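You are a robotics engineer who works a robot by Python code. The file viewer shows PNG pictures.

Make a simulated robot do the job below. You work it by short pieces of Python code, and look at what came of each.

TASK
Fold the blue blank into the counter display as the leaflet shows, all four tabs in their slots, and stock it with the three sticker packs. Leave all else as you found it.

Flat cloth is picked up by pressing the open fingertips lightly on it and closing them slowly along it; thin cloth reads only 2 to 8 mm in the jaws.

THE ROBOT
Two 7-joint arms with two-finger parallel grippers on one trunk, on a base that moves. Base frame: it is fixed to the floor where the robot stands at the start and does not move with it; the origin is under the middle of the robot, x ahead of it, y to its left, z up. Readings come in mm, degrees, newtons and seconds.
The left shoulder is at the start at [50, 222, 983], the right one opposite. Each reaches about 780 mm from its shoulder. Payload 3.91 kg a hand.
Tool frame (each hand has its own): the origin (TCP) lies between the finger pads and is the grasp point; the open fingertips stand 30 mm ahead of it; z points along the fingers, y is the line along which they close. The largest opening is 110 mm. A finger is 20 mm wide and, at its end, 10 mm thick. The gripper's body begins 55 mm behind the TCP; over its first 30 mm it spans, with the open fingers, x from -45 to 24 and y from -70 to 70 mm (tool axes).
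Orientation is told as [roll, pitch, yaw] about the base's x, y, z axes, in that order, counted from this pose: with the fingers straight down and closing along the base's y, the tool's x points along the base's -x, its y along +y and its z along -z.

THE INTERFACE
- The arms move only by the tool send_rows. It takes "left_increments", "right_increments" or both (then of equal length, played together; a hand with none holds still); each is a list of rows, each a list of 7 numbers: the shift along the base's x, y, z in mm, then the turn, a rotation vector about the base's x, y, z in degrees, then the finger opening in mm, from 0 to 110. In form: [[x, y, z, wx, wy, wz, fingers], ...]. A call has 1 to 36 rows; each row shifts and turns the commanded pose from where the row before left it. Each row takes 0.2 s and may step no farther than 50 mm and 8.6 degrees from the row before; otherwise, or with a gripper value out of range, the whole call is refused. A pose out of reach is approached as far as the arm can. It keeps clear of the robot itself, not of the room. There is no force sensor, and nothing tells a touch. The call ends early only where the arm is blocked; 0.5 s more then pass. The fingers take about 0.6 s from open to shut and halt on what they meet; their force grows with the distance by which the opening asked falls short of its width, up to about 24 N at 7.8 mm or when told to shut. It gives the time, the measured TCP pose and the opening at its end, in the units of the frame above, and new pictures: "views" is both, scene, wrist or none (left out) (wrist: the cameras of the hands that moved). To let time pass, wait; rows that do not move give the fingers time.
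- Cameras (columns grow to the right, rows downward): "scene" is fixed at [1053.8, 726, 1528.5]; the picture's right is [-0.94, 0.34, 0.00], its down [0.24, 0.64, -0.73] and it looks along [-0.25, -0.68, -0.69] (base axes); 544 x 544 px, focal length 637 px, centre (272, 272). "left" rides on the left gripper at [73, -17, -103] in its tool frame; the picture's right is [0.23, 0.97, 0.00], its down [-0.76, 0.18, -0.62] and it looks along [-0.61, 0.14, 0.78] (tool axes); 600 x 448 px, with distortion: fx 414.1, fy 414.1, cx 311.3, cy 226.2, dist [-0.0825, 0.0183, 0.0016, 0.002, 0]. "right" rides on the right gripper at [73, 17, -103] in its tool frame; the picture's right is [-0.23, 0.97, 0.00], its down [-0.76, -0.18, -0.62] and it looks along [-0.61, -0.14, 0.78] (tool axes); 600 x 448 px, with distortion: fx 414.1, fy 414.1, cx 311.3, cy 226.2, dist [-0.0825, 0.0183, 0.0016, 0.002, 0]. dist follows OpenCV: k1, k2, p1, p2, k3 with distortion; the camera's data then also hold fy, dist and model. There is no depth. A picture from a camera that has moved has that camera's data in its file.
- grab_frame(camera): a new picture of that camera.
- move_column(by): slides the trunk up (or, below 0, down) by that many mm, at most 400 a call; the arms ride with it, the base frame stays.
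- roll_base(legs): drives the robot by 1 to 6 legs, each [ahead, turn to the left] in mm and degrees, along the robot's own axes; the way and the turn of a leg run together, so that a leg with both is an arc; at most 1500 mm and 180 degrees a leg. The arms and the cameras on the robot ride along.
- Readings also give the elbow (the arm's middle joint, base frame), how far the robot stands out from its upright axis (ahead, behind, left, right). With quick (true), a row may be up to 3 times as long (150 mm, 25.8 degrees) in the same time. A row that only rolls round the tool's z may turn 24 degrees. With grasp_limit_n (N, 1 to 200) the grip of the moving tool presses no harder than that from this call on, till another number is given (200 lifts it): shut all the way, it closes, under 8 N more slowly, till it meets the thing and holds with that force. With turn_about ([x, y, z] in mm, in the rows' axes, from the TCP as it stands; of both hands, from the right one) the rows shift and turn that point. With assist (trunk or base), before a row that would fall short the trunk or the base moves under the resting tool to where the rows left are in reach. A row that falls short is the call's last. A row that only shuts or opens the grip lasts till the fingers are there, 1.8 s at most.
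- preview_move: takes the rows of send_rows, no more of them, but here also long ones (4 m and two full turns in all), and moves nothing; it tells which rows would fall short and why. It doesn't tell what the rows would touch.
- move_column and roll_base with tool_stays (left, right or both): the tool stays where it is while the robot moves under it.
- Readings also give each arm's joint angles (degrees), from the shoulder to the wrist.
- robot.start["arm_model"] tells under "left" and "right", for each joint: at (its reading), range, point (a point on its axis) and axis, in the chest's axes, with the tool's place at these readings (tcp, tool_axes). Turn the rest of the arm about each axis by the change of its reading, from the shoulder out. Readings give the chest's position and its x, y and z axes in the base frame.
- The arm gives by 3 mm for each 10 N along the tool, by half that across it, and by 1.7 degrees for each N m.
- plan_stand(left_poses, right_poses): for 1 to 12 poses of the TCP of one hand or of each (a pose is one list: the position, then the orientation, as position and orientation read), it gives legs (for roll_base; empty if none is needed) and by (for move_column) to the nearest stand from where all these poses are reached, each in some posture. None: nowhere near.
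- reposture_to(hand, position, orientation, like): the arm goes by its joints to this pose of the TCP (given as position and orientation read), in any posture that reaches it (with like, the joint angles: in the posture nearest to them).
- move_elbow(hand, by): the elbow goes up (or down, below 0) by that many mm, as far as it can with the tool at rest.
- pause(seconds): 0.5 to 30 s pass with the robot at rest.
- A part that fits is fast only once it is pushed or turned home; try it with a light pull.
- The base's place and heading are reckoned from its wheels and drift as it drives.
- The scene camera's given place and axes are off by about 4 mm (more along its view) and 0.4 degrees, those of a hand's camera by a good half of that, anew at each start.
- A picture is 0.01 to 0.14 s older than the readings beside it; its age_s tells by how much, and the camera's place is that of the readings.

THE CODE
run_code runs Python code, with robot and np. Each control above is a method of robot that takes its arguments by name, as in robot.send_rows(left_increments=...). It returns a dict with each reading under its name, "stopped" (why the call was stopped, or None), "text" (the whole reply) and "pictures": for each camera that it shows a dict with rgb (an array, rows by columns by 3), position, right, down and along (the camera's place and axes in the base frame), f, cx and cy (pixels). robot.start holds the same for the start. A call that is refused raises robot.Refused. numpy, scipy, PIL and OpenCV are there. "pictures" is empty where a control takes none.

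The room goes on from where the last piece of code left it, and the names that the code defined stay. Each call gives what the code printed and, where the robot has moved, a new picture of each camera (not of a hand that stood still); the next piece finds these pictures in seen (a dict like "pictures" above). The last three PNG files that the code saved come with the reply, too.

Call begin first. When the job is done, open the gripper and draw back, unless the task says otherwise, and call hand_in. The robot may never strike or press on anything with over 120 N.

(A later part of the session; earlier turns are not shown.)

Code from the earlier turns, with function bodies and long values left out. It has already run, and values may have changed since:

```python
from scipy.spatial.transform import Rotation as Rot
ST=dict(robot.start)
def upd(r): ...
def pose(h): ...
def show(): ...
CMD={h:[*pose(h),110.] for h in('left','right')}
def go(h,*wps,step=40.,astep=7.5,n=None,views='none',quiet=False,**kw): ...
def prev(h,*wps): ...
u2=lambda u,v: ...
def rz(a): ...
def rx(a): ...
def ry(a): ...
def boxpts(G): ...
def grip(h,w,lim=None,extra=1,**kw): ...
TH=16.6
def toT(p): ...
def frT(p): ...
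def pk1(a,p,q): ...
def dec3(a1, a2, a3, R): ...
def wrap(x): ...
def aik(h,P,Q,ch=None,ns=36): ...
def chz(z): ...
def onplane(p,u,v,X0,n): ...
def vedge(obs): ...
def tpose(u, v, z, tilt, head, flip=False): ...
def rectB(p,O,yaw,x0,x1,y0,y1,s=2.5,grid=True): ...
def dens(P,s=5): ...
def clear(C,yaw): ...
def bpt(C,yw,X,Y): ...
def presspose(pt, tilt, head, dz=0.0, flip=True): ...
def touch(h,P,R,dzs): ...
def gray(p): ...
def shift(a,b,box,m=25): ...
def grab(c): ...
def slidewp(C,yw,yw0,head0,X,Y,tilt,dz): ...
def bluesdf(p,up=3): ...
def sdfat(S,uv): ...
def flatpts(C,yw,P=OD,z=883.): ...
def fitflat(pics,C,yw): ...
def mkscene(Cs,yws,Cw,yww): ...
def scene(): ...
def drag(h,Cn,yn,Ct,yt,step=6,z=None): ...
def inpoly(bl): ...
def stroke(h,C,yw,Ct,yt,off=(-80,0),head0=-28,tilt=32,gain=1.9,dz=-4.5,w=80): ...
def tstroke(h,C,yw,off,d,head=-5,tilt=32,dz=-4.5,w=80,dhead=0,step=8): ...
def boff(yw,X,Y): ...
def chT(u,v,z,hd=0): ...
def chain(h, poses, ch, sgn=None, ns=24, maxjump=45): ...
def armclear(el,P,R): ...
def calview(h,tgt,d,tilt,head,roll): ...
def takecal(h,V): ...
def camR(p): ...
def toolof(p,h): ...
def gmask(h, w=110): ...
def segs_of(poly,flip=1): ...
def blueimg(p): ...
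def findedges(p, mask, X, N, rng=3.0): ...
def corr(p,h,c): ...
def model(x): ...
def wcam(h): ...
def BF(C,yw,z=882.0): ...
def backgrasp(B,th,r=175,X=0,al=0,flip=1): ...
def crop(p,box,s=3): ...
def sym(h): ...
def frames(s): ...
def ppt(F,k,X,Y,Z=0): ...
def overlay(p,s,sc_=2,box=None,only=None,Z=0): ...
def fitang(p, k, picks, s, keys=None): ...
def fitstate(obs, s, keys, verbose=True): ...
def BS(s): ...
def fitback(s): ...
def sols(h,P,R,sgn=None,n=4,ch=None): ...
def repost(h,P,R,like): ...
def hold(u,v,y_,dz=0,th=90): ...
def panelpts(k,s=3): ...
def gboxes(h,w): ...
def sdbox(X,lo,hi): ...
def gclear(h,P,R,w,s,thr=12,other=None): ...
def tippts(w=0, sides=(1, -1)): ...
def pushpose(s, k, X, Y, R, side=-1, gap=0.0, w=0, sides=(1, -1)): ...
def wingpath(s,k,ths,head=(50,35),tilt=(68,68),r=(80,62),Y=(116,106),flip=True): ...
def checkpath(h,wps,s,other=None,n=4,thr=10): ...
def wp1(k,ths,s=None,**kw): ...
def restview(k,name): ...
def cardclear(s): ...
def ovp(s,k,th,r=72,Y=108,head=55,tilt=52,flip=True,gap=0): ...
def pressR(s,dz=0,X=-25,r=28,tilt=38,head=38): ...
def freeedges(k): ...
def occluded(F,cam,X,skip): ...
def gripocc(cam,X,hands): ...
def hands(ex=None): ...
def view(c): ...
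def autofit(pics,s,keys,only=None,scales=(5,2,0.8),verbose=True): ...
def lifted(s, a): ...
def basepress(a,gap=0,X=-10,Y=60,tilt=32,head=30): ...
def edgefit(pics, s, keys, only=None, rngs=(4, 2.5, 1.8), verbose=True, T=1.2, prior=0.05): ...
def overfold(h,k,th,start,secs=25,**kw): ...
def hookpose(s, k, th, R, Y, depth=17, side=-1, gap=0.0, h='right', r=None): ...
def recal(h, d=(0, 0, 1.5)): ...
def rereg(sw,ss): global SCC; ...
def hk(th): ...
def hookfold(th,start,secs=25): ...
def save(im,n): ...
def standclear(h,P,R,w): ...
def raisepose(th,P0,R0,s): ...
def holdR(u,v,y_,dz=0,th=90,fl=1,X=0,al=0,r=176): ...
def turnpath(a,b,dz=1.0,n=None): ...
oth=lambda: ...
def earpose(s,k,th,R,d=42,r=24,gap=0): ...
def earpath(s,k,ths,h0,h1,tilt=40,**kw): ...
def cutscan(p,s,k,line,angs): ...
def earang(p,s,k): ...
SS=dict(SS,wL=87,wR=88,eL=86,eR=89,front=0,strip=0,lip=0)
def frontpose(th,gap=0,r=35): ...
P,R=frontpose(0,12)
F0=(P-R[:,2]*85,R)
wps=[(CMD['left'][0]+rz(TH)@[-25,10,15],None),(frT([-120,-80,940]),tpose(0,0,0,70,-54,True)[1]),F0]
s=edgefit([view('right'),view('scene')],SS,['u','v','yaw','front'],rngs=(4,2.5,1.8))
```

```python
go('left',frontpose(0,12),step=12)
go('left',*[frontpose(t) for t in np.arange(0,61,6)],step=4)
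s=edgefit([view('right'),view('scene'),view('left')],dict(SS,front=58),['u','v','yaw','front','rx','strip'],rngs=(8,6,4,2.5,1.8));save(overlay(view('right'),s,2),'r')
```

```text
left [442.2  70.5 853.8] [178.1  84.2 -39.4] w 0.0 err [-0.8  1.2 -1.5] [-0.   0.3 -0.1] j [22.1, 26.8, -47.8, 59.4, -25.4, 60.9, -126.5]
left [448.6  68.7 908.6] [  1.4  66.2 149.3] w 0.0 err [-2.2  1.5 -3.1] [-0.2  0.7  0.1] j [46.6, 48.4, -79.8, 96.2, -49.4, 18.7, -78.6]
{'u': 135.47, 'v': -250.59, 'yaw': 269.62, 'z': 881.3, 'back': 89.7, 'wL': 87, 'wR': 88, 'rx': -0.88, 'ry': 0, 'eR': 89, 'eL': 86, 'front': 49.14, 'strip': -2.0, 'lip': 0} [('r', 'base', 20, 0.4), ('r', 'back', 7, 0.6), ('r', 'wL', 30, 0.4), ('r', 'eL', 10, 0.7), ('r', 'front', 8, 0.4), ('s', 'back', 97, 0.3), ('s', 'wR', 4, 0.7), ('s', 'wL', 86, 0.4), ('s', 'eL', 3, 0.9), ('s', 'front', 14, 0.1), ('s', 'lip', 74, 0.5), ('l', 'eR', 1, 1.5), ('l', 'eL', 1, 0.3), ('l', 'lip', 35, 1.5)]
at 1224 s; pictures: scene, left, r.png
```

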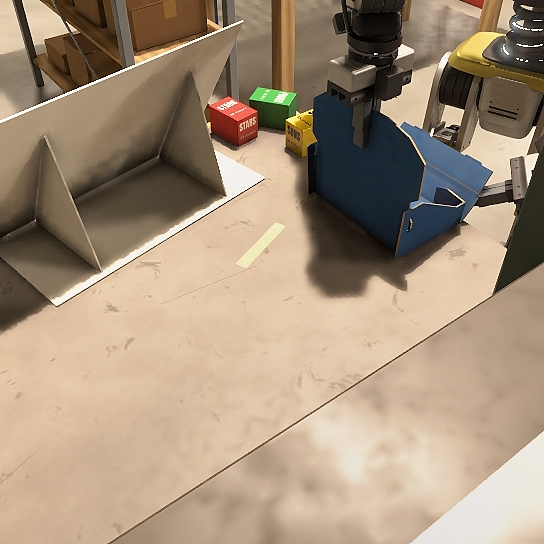

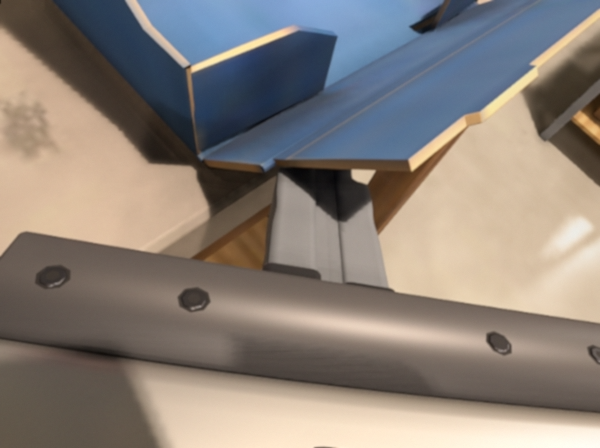

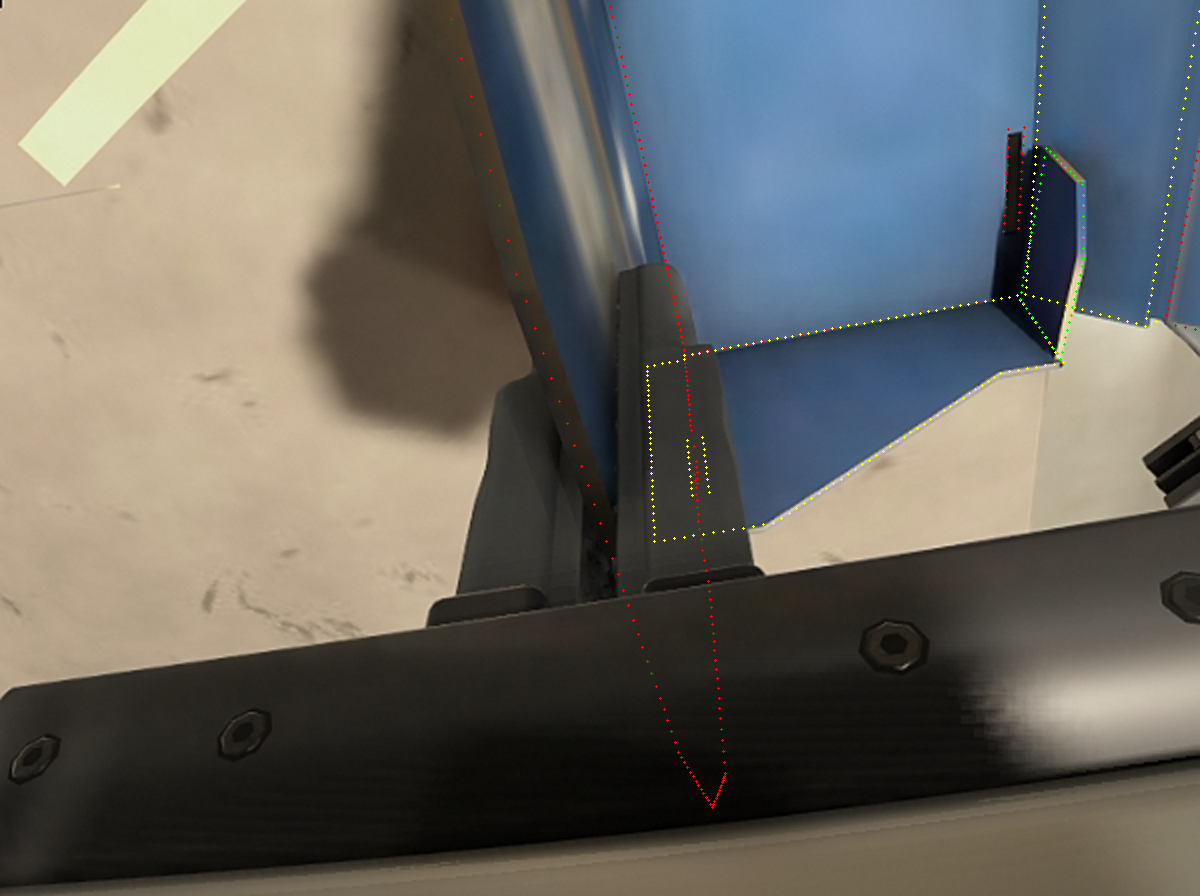

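```python
go('left',*[frontpose(t) for t in (66,72,78,84,90)],step=4)
s=edgefit([view('right'),view('scene'),view('left')],dict(s,front=82,strip=0),['u','v','yaw','front','rx','strip'],rngs=(8,6,4,2.5,1.8));save(overlay(view('right'),s,2),'r');save(overlay(view('left'),s,2),'l')
```

```text
left [463.8  69.6 921.4] [  1.   51.4 151.3] w 0.0 err [-3.6  0.4 -3.5] [-0.3  0.8 -0.1] j [87.1, 40.4, -124.4, 100.6, -62.1, 4.6, -39.5]
{'u': 140.29, 'v': -250.22, 'yaw': 269.37, 'z': 881.3, 'back': 89.7, 'wL': 87, 'wR': 88, 'rx': -0.16, 'ry': 0, 'eR': 89, 'eL': 86, 'front': 71.85, 'strip': -2.56, 'lip': 0} [('r', 'base', 24, 0.9), ('r', 'back', 7, 0.5), ('r', 'wL', 29, 0.2), ('r', 'eL', 14, 1.7), ('r', 'front', 5, 0.1), ('r', 'strip', 1, 0.9), ('r', 'lip', 9, 0.3), ('s', 'back', 95, 0.4), ('s', 'wR', 6, 1.5), ('s', 'wL', 85, 0.4), ('s', 'eL', 4, 0.8), ('s', 'front', 10, 0.7), ('s', 'strip', 1, 0.8), ('s', 'lip', 48, 0.7), ('l', 'eR', 1, 0.2), ('l', 'eL', 3, 2.1)]
at 1227 s; pictures: scene, left, r.png, l.png
```

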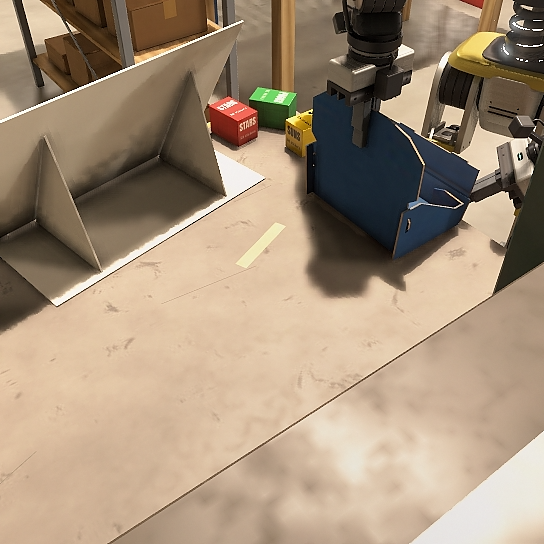

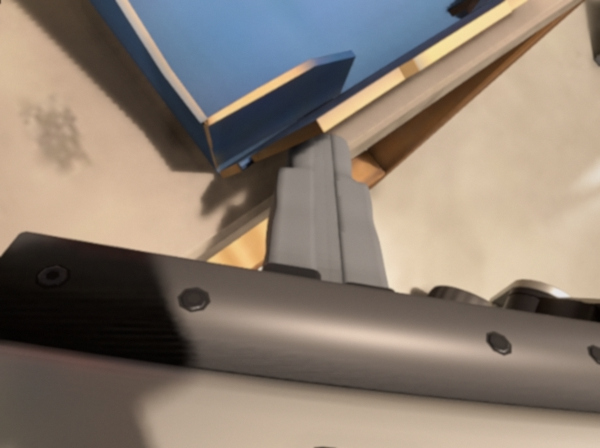

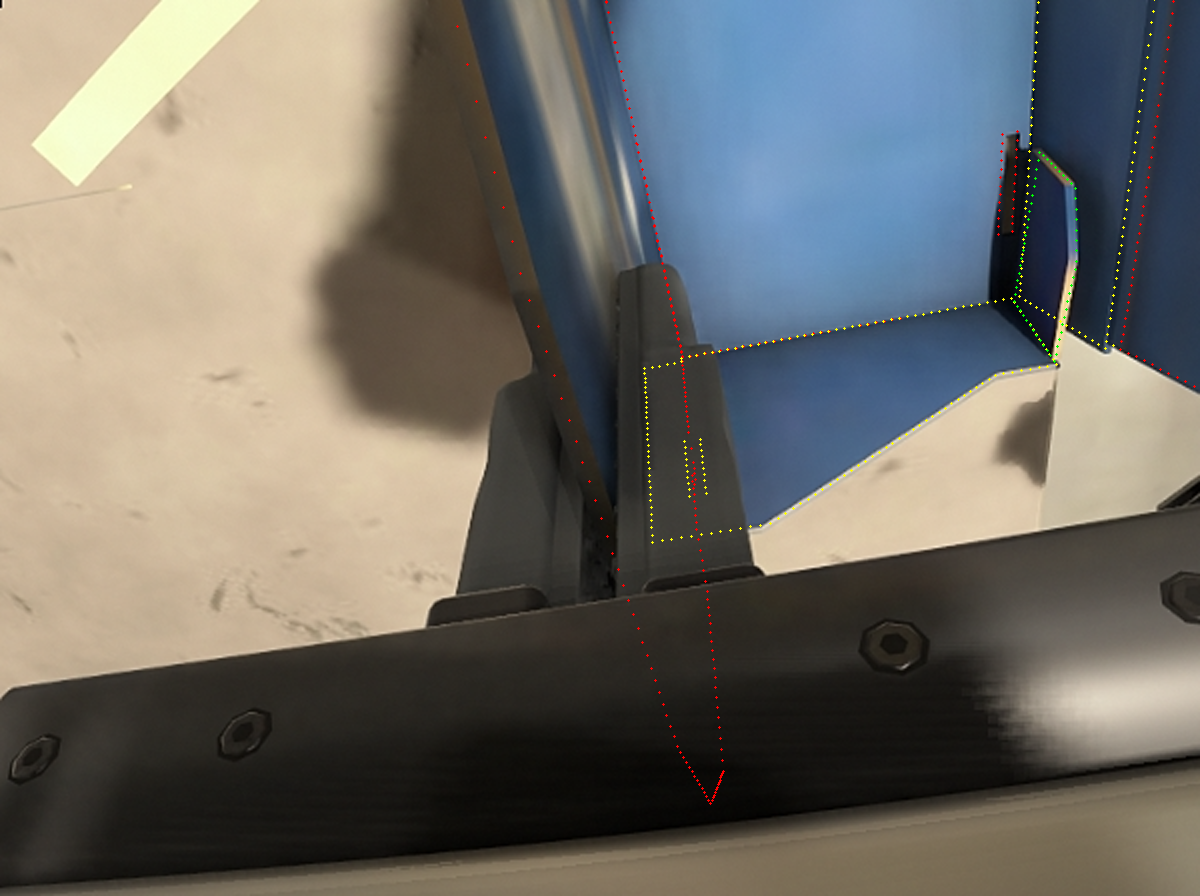

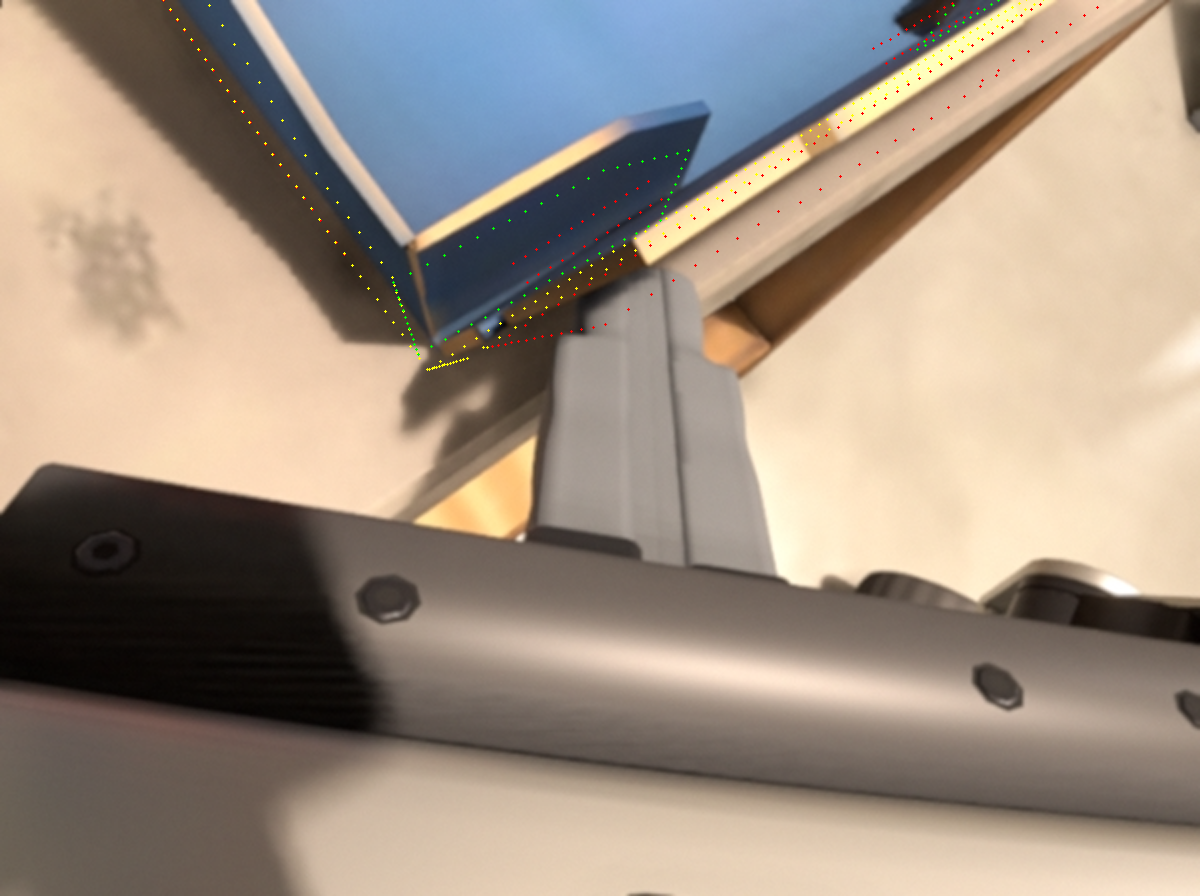

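```python
p,R=pose('right');print('right err',p-CMD['right'][0],Rot.from_matrix(R@CMD['right'][1].T).as_rotvec(degrees=True),ST['right_gripper_width'])
dU=rz(TH)@[1,0,0];dV=rz(TH)@[0,1,0]
go('left',(CMD['left'][0]+dU*10,None),step=3)
s=edgefit([view('right'),view('scene')],dict(s,front=86,strip=0),['u','v','yaw','z','front','rx','strip'],rngs=(8,6,4,2.5,1.8));save(overlay(view('right'),s,2),'r')
p,R=pose('right');print('right err',p-CMD['right'][0],Rot.from_matrix(R@CMD['right'][1].T).as_rotvec(degrees=True),ST['right_gripper_width'])
```

```text
right err [ 2.9 -2.1  1.1] [-0.1 -0.2 -0.1] 2.5
left [473.2  73.6 920.5] [  1.   51.3 151.4] w 0.0 err [-3.7  1.5 -4.4] [-0.2  0.9  0. ] j [85.5, 39.8, -121.8, 98.4, -61.7, 6.6, -40.3]
{'u': 144.26, 'v': -251.12, 'yaw': 269.58, 'z': 880.71, 'back': 89.7, 'wL': 87, 'wR': 88, 'rx': 0.87, 'ry': 0, 'eR': 89, 'eL': 86, 'front': 88.68, 'strip': 1.01, 'lip': 0} [('r', 'base', 23, 0.7), ('r', 'back', 7, 0.3), ('r', 'wL', 29, 0.7), ('r', 'eL', 4, 2.0), ('r', 'front', 1, 0.9), ('r', 'lip', 35, 0.2), ('s', 'back', 80, 0.3), ('s', 'wR', 8, 1.5), ('s', 'wL', 88, 0.4), ('s', 'eL', 2, 0.9), ('s', 'front', 11, 0.4), ('s', 'lip', 35, 0.7)]
right err [ 3.3 -2.   0.6] [-0.2 -0.9 -0.3] 2.5
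at 1228 s; pictures: scene, left, r.png
```

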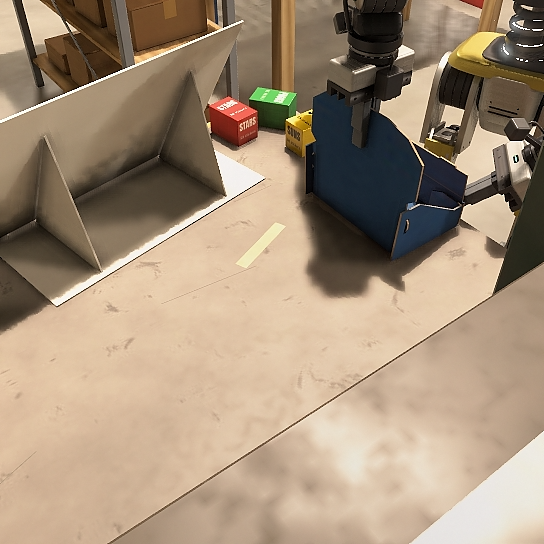

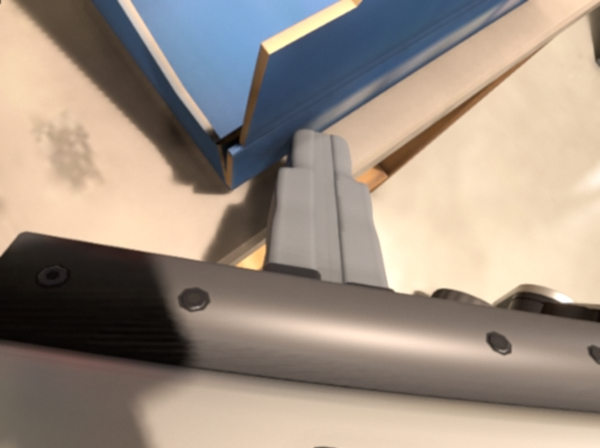

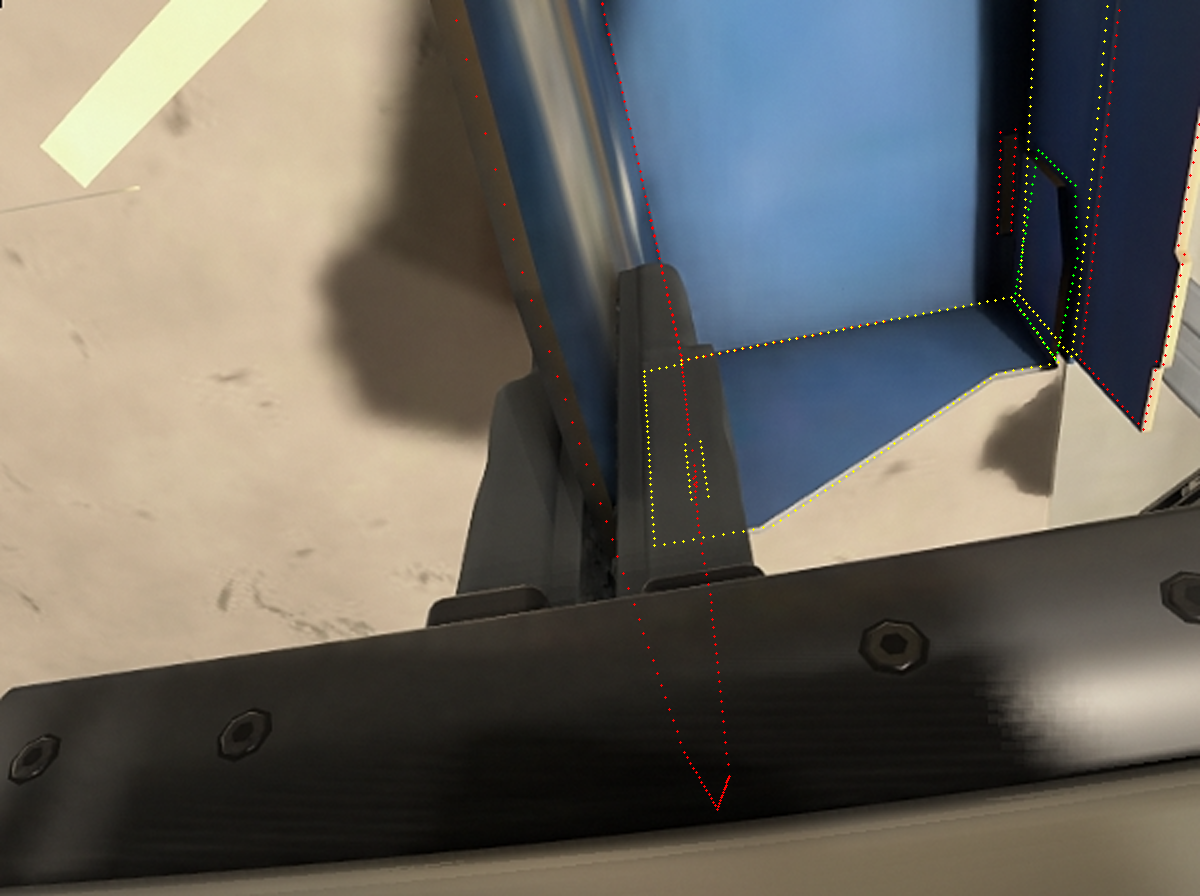

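```python
go('left',(CMD['left'][0]+dU*1.5,None),step=3,quiet=True);upd(robot.pause(seconds=20))
go('left',(CMD['left'][0]-dU*42,None),step=4);upd(robot.move_elbow(hand='left',by=-90));show()
s=edgefit([view('right'),view('scene')],dict(s,u=139.5,rx=0,front=69,strip=0),['u','v','yaw','z','front','rx','strip'],rngs=(8,6,4,2.5,1.8));save(overlay(view('right'),s,2),'r');save(overlay(view('left'),s,2),'l')
```

```text
left [436.5  60.8 924.7] [  0.3  52.1 151. ] w 0.0 err [-1.6  0.3 -0.2] [-0.2  0.   0.2] j [92.8, 41.6, -133.1, 107.3, -62.1, -2.4, -38.5]
left [436.7, 61.1, 924.5] [0.3, 52.1, 151.0] w 0.0 j [91.3, 42.7, -130.8, 107.3, -24.3, -1.1, -77.4] el [103.4, 233.9, 1223.3]
right [643.6, 32.0, 1056.7] [0.1, 0.0, 106.7] w 2.5 j [99.8, 7.0, -109.6, 48.1, 109.6, -83.2, -30.4] el [555.3, -240.5, 1275.3]
t 1253.5 base [139.1, -261.0, 38.0] chest [136.9, -264.4, 1229.7] stop None
{'u': 138.1, 'v': -248.37, 'yaw': 269.28, 'z': 879.33, 'back': 89.7, 'wL': 87, 'wR': 88, 'rx': 0.15, 'ry': 0, 'eR': 89, 'eL': 86, 'front': 66.85, 'strip': -0.81, 'lip': 0} [('r', 'base', 17, 0.7), ('r', 'back', 7, 0.4), ('r', 'wL', 30, 0.1), ('r', 'eL', 21, 0.9), ('r', 'front', 6, 0.3), ('r', 'strip', 1, 0.6), ('r', 'lip', 8, 0.2), ('s', 'back', 91, 0.5), ('s', 'wR', 6, 1.2), ('s', 'wL', 88, 0.7), ('s', 'eL', 10, 0.5), ('s', 'front', 13, 0.1), ('s', 'strip', 1, 0.7), ('s', 'lip', 62, 0.7)]
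at 1254 s; pictures: scene, right, left, r.png, l.png
```

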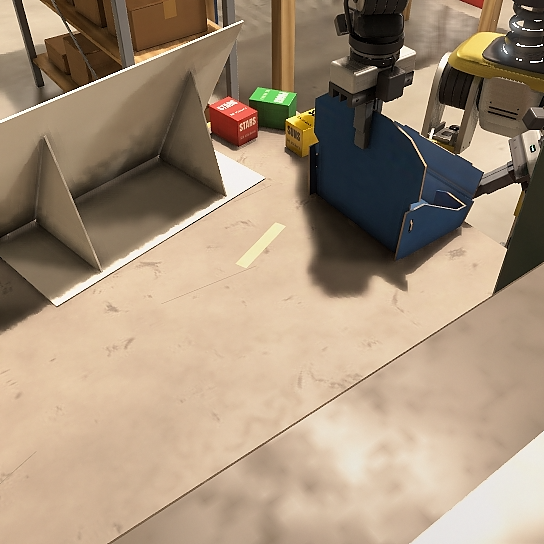

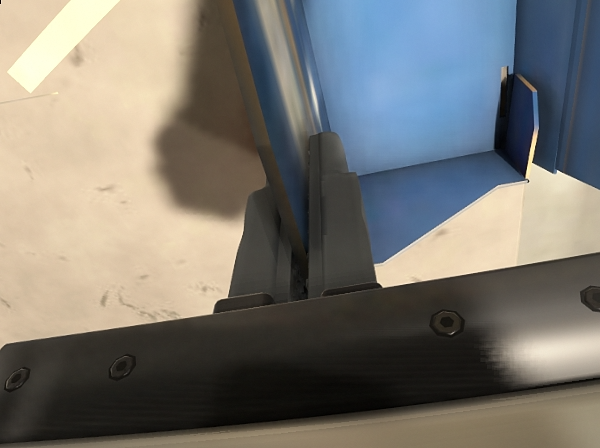

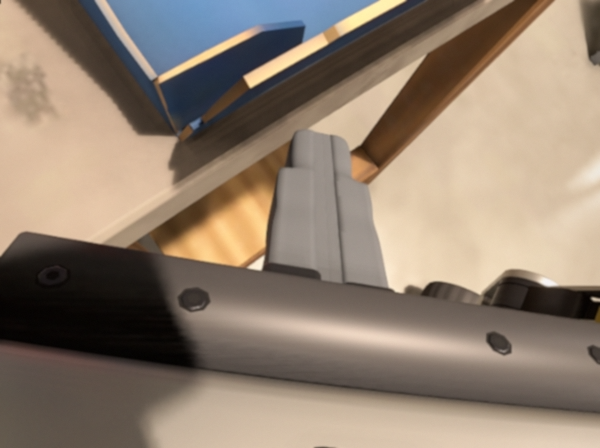

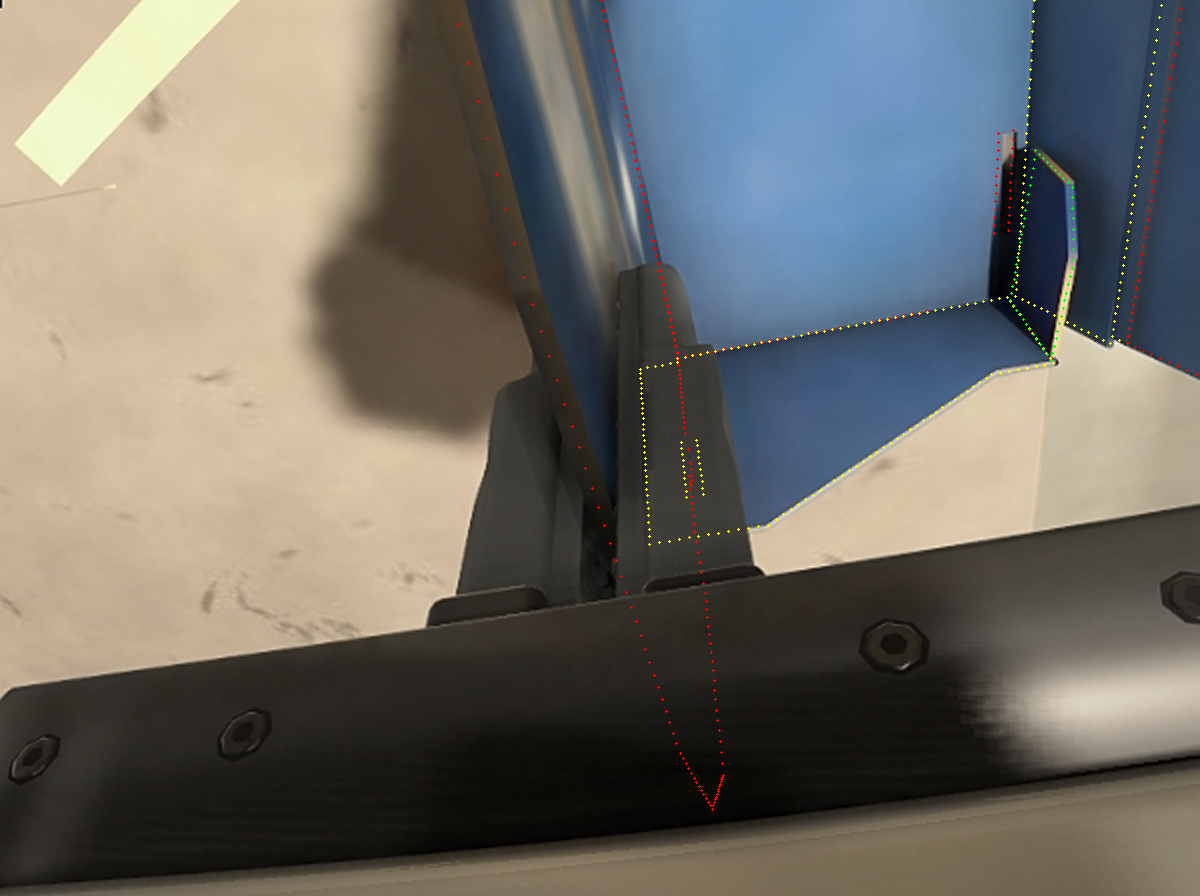

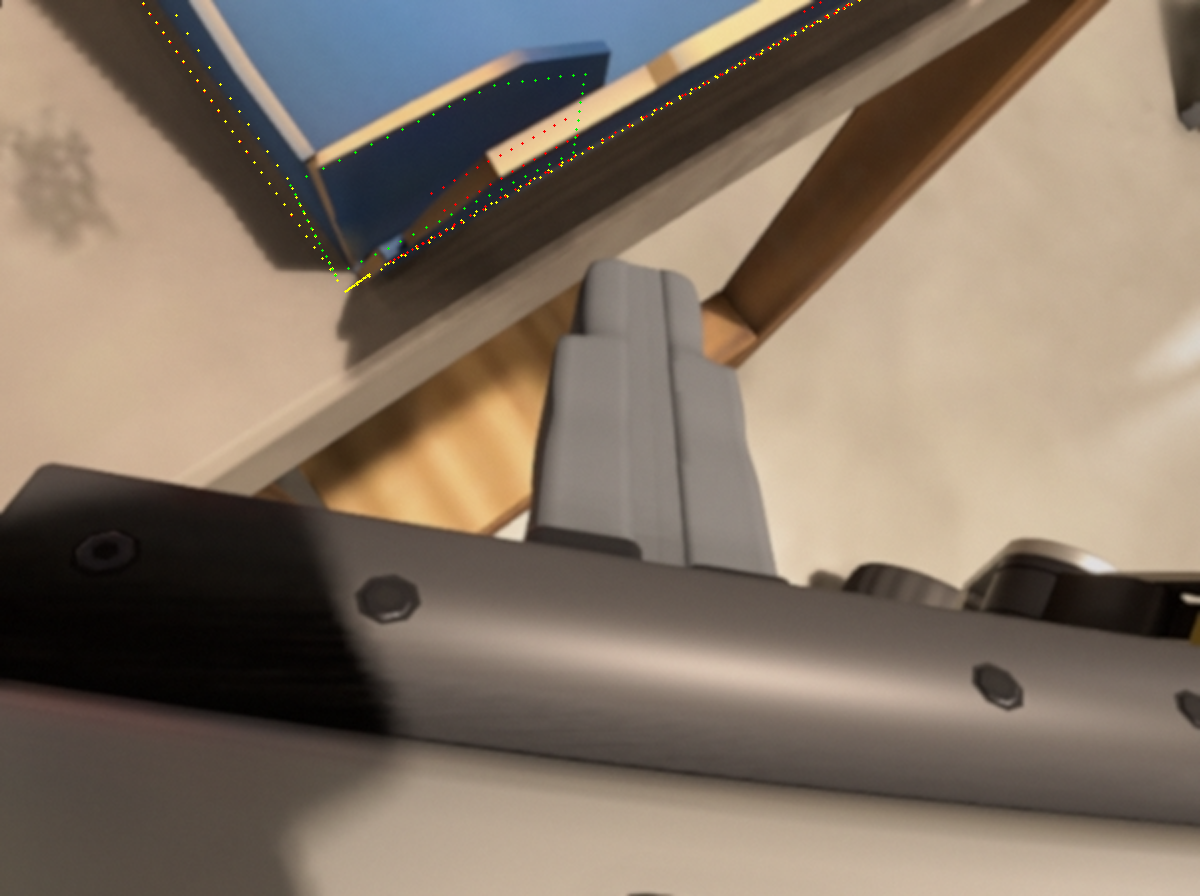

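```python
SS=dict(SS,u=138.8,v=-249.3,yaw=269.6,z=881.3,front=67,strip=0,lip=0)
def lippose(fr,a,gap=0,d=29,du=0,X=-58):
    f=np.clip((fr+2*a-67)/(221-67),0,1);R=tpose(0,0,0,50+(24-50)*f,-42-20*f,True)[1]
    s=dict(SS,front=fr,strip=a,lip=a);P,R=pushpose(s,'lip',X,-50.3-d,R,gap=gap);return P+dU*du,R
for fr,a in((67,0),(80,4),(91,8),(91,20),(91,35),(91,50),(91,65),(91,70)):
    P,R=lippose(fr,a);print(fr,a,toT(P).round(1),sols('left',P,R,1,n=1),{k:v for k,v in gclear('left',P,R,0,dict(SS,front=fr,strip=a,lip=a),15,oth()).items() if not(k[:3]=='tip' and k.endswith('lip'))})
```

```text
67 0 [ -39.7 -177.6  964.4] [([64, 51, -88, 115, -117, 31, 5], 29, [-362.0, 105.0, 1141.0])] {'fin+:lip': 14.7, 'fin-:lip': 6.4}
80 4 [ -17.4 -177.6  973.5] [([67, 46, -86, 109, -106, 37, -4], 35, [-339.0, 97.0, 1146.0])] {'fin-:lip': 9.8}
91 8 [   3.9 -178.1  976.9] [([69, 42, -85, 103, -100, 42, -11], 41, [-316.0, 87.0, 1148.0])] {'fin-:lip': 13.9}
91 20 [  21.7 -181.5  978.1] [([71, 37, -84, 96, -95, 48, -16], 48, [-292.0, 73.0, 1151.0])] {}
91 35 [  39.7 -184.4  970.8] [([72, 31, -84, 88, -93, 55, -23], 54, [-268.0, 53.0, 1150.0])] {'cam:o_body': 9.2}
91 50 [  51.4 -183.4  955.7] [([79, 26, -93, 80, -85, 54, -30], 49, [-243.0, 38.0, 1174.0])] {'cam:o_body': 2.3}
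91 65 [  52.6 -183.9  940.4] [([71, 22, -82, 75, -94, 66, -34], 45, [-238.0, 19.0, 1140.0])] {'tip+:strip': 14.9, 'fin+:strip': 10.6, 'fin+:lip': 10.4, 'cam:o_body': -2.5}
91 70 [  50.  -183.7  935.7] [([70, 22, -82, 76, -95, 65, -33], 45, [-240.0, 20.0, 1137.0])] {'tip+:strip': 11.3, 'fin+:eL': 12.9, 'fin+:front': 12.0, 'fin+:strip': 6.0, 'fin+:lip': 6.0, 'cam:o_body': 2.2}
at 1254 s; pictures: none, as the robot has not moved
```

```python
for tilt,hd in((36,-75),(40,-65),(36,-60),(42,-75),(34,-45)):
    w={}
    for a in(40,50,58,66):
        R=tpose(0,0,0,tilt,hd,True)[1];s_=dict(SS,front=91,strip=a,lip=a);P,R=pushpose(s_,'lip',-58,-79.3,R)
        for k,v in gclear('left',P,R,0,s_,20,oth()).items():
            if not(k[:3]=='tip'): w[k]=min(v,w.get(k,99))
    print(tilt,hd,toT(P).round(),sols('left',P,R,1,n=1),w)
```

```text
36 -75 [  52. -179.  938.] [([73, 24, -88, 68, -71, 59, -62], 47, [-242.0, 27.0, 1148.0])] {'cam:o_body': 7.3, 'fin+:lip': 7.7, 'fin+:strip': 9.0, 'fin-:wL': 14.7, 'fin+:eL': 15.5, 'fin+:front': 14.9, 'fin-:lip': 18.6, 'body:wL': 16.6}
40 -65 [  49. -177.  937.] [([72, 29, -90, 76, -72, 49, -52], 52, [-261.0, 46.0, 1146.0])] {'cam:o_body': 18.9, 'fin+:strip': 5.7, 'fin+:lip': 4.9, 'fin+:eL': 12.4, 'fin+:front': 11.8, 'fin-:wL': 12.6, 'fin-:lip': 14.9, 'fin-:strip': 19.8}
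36 -60 [  49. -179.  938.] [([67, 28, -80, 79, -88, 55, -39], 51, [-266.0, 41.0, 1125.0])] {'cam:o_body': 11.9, 'fin+:strip': 5.8, 'fin+:lip': 5.5, 'fin+:eL': 12.7, 'fin+:front': 11.9, 'fin-:wL': 15.2, 'fin-:lip': 15.1, 'fin-:strip': 19.1}
42 -75 [  52. -177.  937.] [([71, 25, -87, 67, -65, 58, -69], 48, [-250.0, 32.0, 1139.0])] {'fin-:lip': 16.7, 'cam:o_body': 19.7, 'fin+:strip': 7.9, 'fin+:lip': 6.0, 'fin+:front': 13.9, 'fin-:wL': 10.5, 'fin+:wL': 18.9, 'fin+:eL': 14.2, 'body:wL': 18.1}
34 -45 [  46. -181.  938.] [([68, 30, -84, 87, -102, 51, -11], 53, [-270.0, 48.0, 1132.0])] {'cam:o_body': 10.8, 'fin+:strip': 4.8, 'fin+:lip': 4.8, 'fin+:eL': 12.2, 'fin+:front': 10.7, 'fin-:lip': 12.7, 'fin-:wL': 17.6, 'fin-:strip': 15.0}
at 1254 s; pictures: none, as the robot has not moved
```

```python
def lippose(fr,a,gap=0,d=29,du=0,X=-52):
    f=np.clip((fr+2*a-67)/(200-67),0,1);R=tpose(0,0,0,48+(40-48)*f,-50-15*f,True)[1]
    s=dict(SS,front=fr,strip=a,lip=a);P,R=pushpose(s,'lip',X,-50.3-d,R,gap=gap);return P+dU*du,R
P,R=lippose(67,0,gap=45);go('left',(CMD['left'][0]-dU*45,None),step=20,quiet=True)
P=P+[0,0,25];so=sols('left',P,R,1,n=8);print(toT(P),so[:3])
repost('left',P,R,[52,58,-68,112,-100,45,-20]);recal('left')
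go('left',lippose(67,0,gap=8),step=15)
path=[lippose(fr,a,du=du) for fr,a,du in((67,0,0),(73,2,1),(80,4,2),(86,6,3),(91,8,4),(91,13,5),(91,18,6),(91,23,6))]
go('left',*path,step=4)
s=edgefit([view('right'),view('scene')],dict(SS,u=142,front=91,strip=22,lip=22),['u','v','yaw','z','rx','front','strip','lip'],rngs=(8,6,4,2.5,1.8));save(overlay(view('right'),s,2),'r');save(overlay(view('left'),s,2),'l')
```

```text
[ -79.  -180.8  972.7] [([65, 55, -88, 120, -105, 33, -9], 24, [-383.0, 115.0, 1151.0]), ([80, 54, -105, 120, -104, 25, -4], 24, [-367.0, 118.0, 1190.0]), ([93, 51, -121, 120, -106, 16, 2], 24, [-348.0, 114.0, 1228.0])]
None [48.2, 53.4, -68.4, 120.1, -106.7, 43.3, -13.9] [-0.7  0.3  0. ]
left offset [-0.2  0.5  0.1] [-0.1  0.1 -0.2]
left [438.6  41.3 961.3] [  0.1  47.8 146.9] w 0.0 err [ 0.4 -1.5 -0.9] [0.1 0.2 0.2] j [49.6, 47.4, -68.7, 112.2, -105.5, 43.9, -16.8]
left [512.1  59.4 975.9] [  0.3  43.5 139.1] w 0.0 err [-1.8 -0.1 -1.9] [0.  0.4 0.2] j [59.4, 33.1, -68.3, 90.5, -92.5, 55.7, -33.6]
{'u': 144.47, 'v': -250.64, 'yaw': 268.58, 'z': 880.46, 'back': 89.7, 'wL': 87, 'wR': 88, 'rx': 1.01, 'ry': 0, 'eR': 89, 'eL': 86, 'front': 94.07, 'strip': 5.75, 'lip': 30.98} [('r', 'base', 11, 0.7), ('r', 'back', 7, 0.6), ('r', 'wL', 25, 0.1), ('r', 'lip', 49, 0.6), ('s', 'back', 100, 0.4), ('s', 'wR', 5, 1.5), ('s', 'wL', 91, 0.3), ('s', 'eL', 2, 0.3), ('s', 'front', 12, 0.4)]
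at 1265 s; pictures: scene, right, left, r.png, l.png
```

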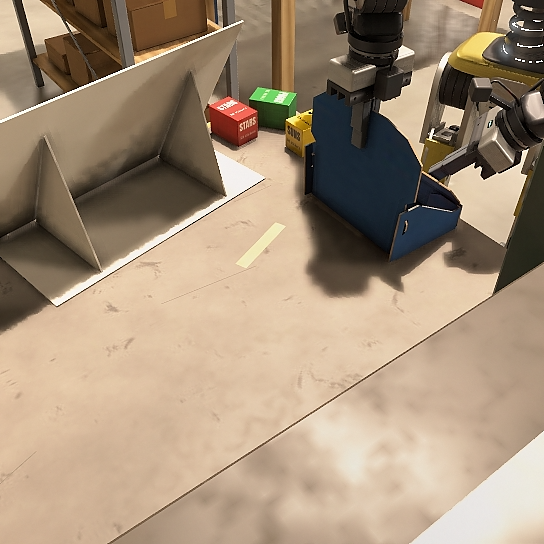

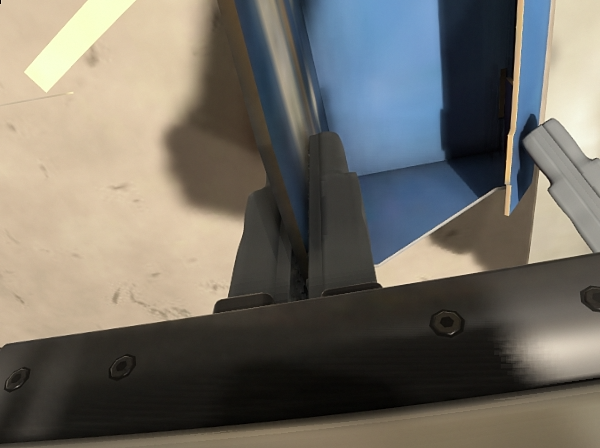

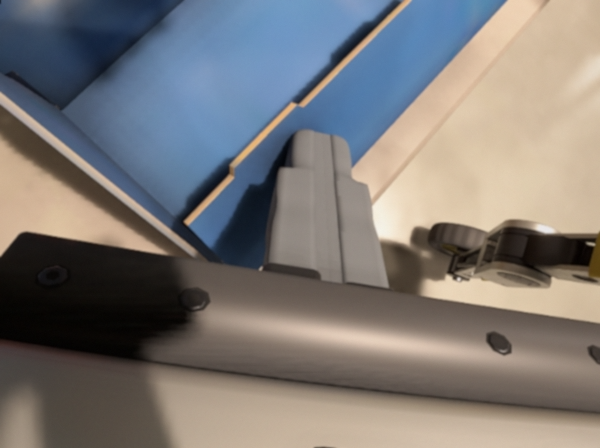

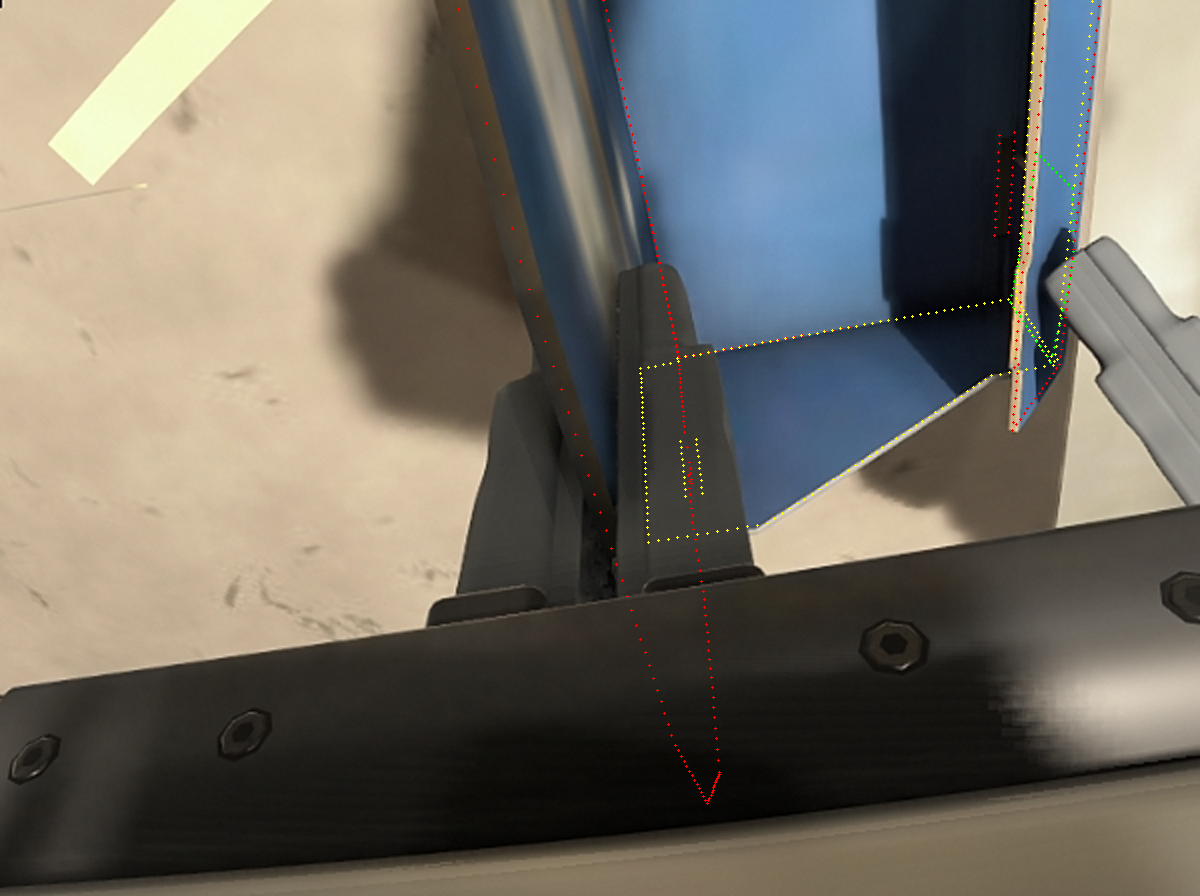

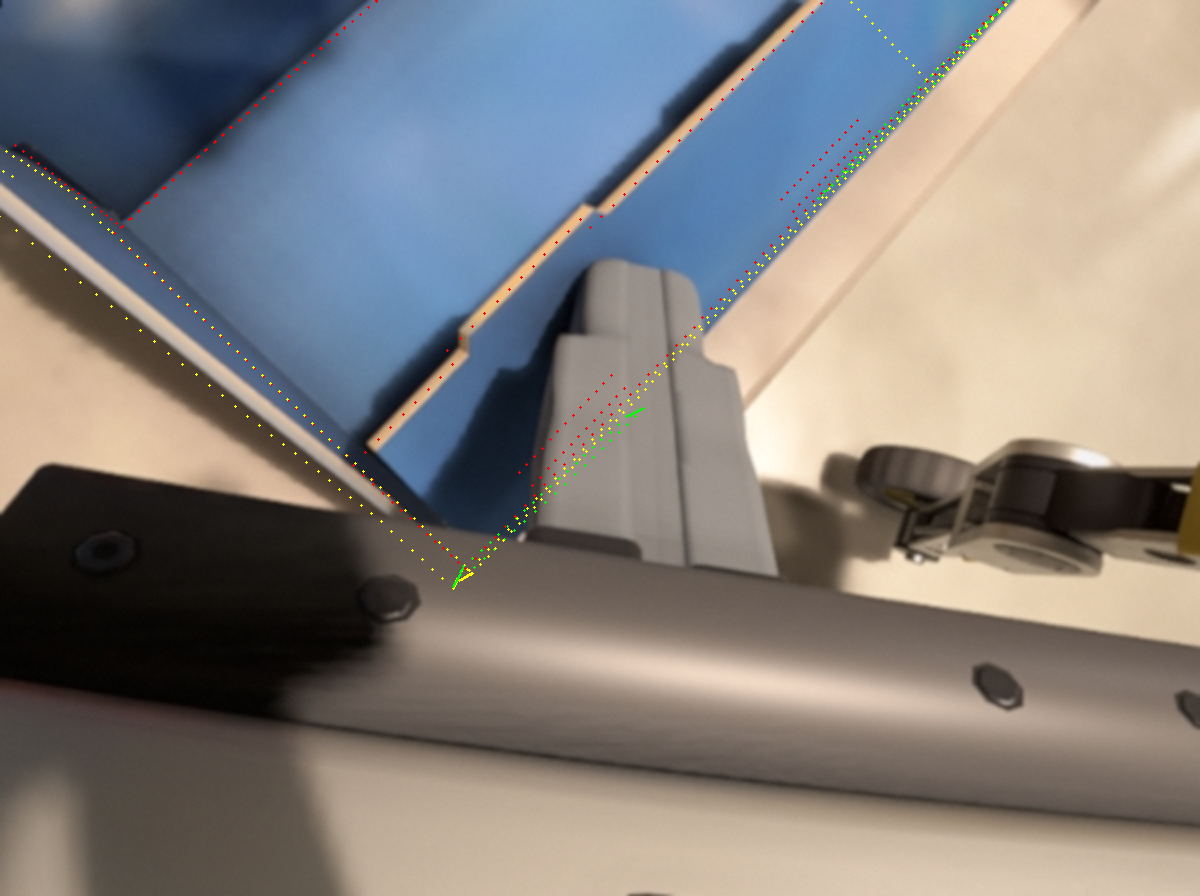

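```python
path=[lippose(fr,a,du=du) for fr,a,du in((91,28,6),(91,33,6),(91,38,6),(91,43,5),(91,48,5),(91,53,4))]
go('left',*path,step=4)
s=edgefit([view('right'),view('scene'),view('left')],dict(s,front=92,strip=50,lip=50),['u','v','yaw','z','rx','strip','lip'],rngs=(8,6,4,2.5,1.8));save(overlay(view('right'),s,2),'r');save(overlay(view('left'),s,2),'l');save(crop(view('scene'),(380,150,500,270),7),'s')
```

```text
left [535.4  68.1 955. ] [ -0.3  40.4 131.8] w 0.0 err [ 0.3 -0.3  4.3] [-0.  -0.3  0.1] j [61.3, 25.8, -69.1, 76.9, -88.5, 60.6, -47.0]
{'u': 140.98, 'v': -251.73, 'yaw': 268.64, 'z': 879.55, 'back': 89.7, 'wL': 87, 'wR': 88, 'rx': 0.4, 'ry': 0, 'eR': 89, 'eL': 86, 'front': 92, 'strip': 71.82, 'lip': 20.88} [('r', 'back', 6, 0.4), ('r', 'wL', 20, 0.2), ('s', 'back', 101, 0.4), ('s', 'wR', 4, 0.1), ('s', 'wL', 74, 0.3), ('s', 'eL', 2, 0.3), ('s', 'front', 11, 0.3), ('s', 'lip', 8, 0.1), ('l', 'wL', 15, 0.6)]
at 1268 s; pictures: scene, left, r.png, l.png, s.png
```

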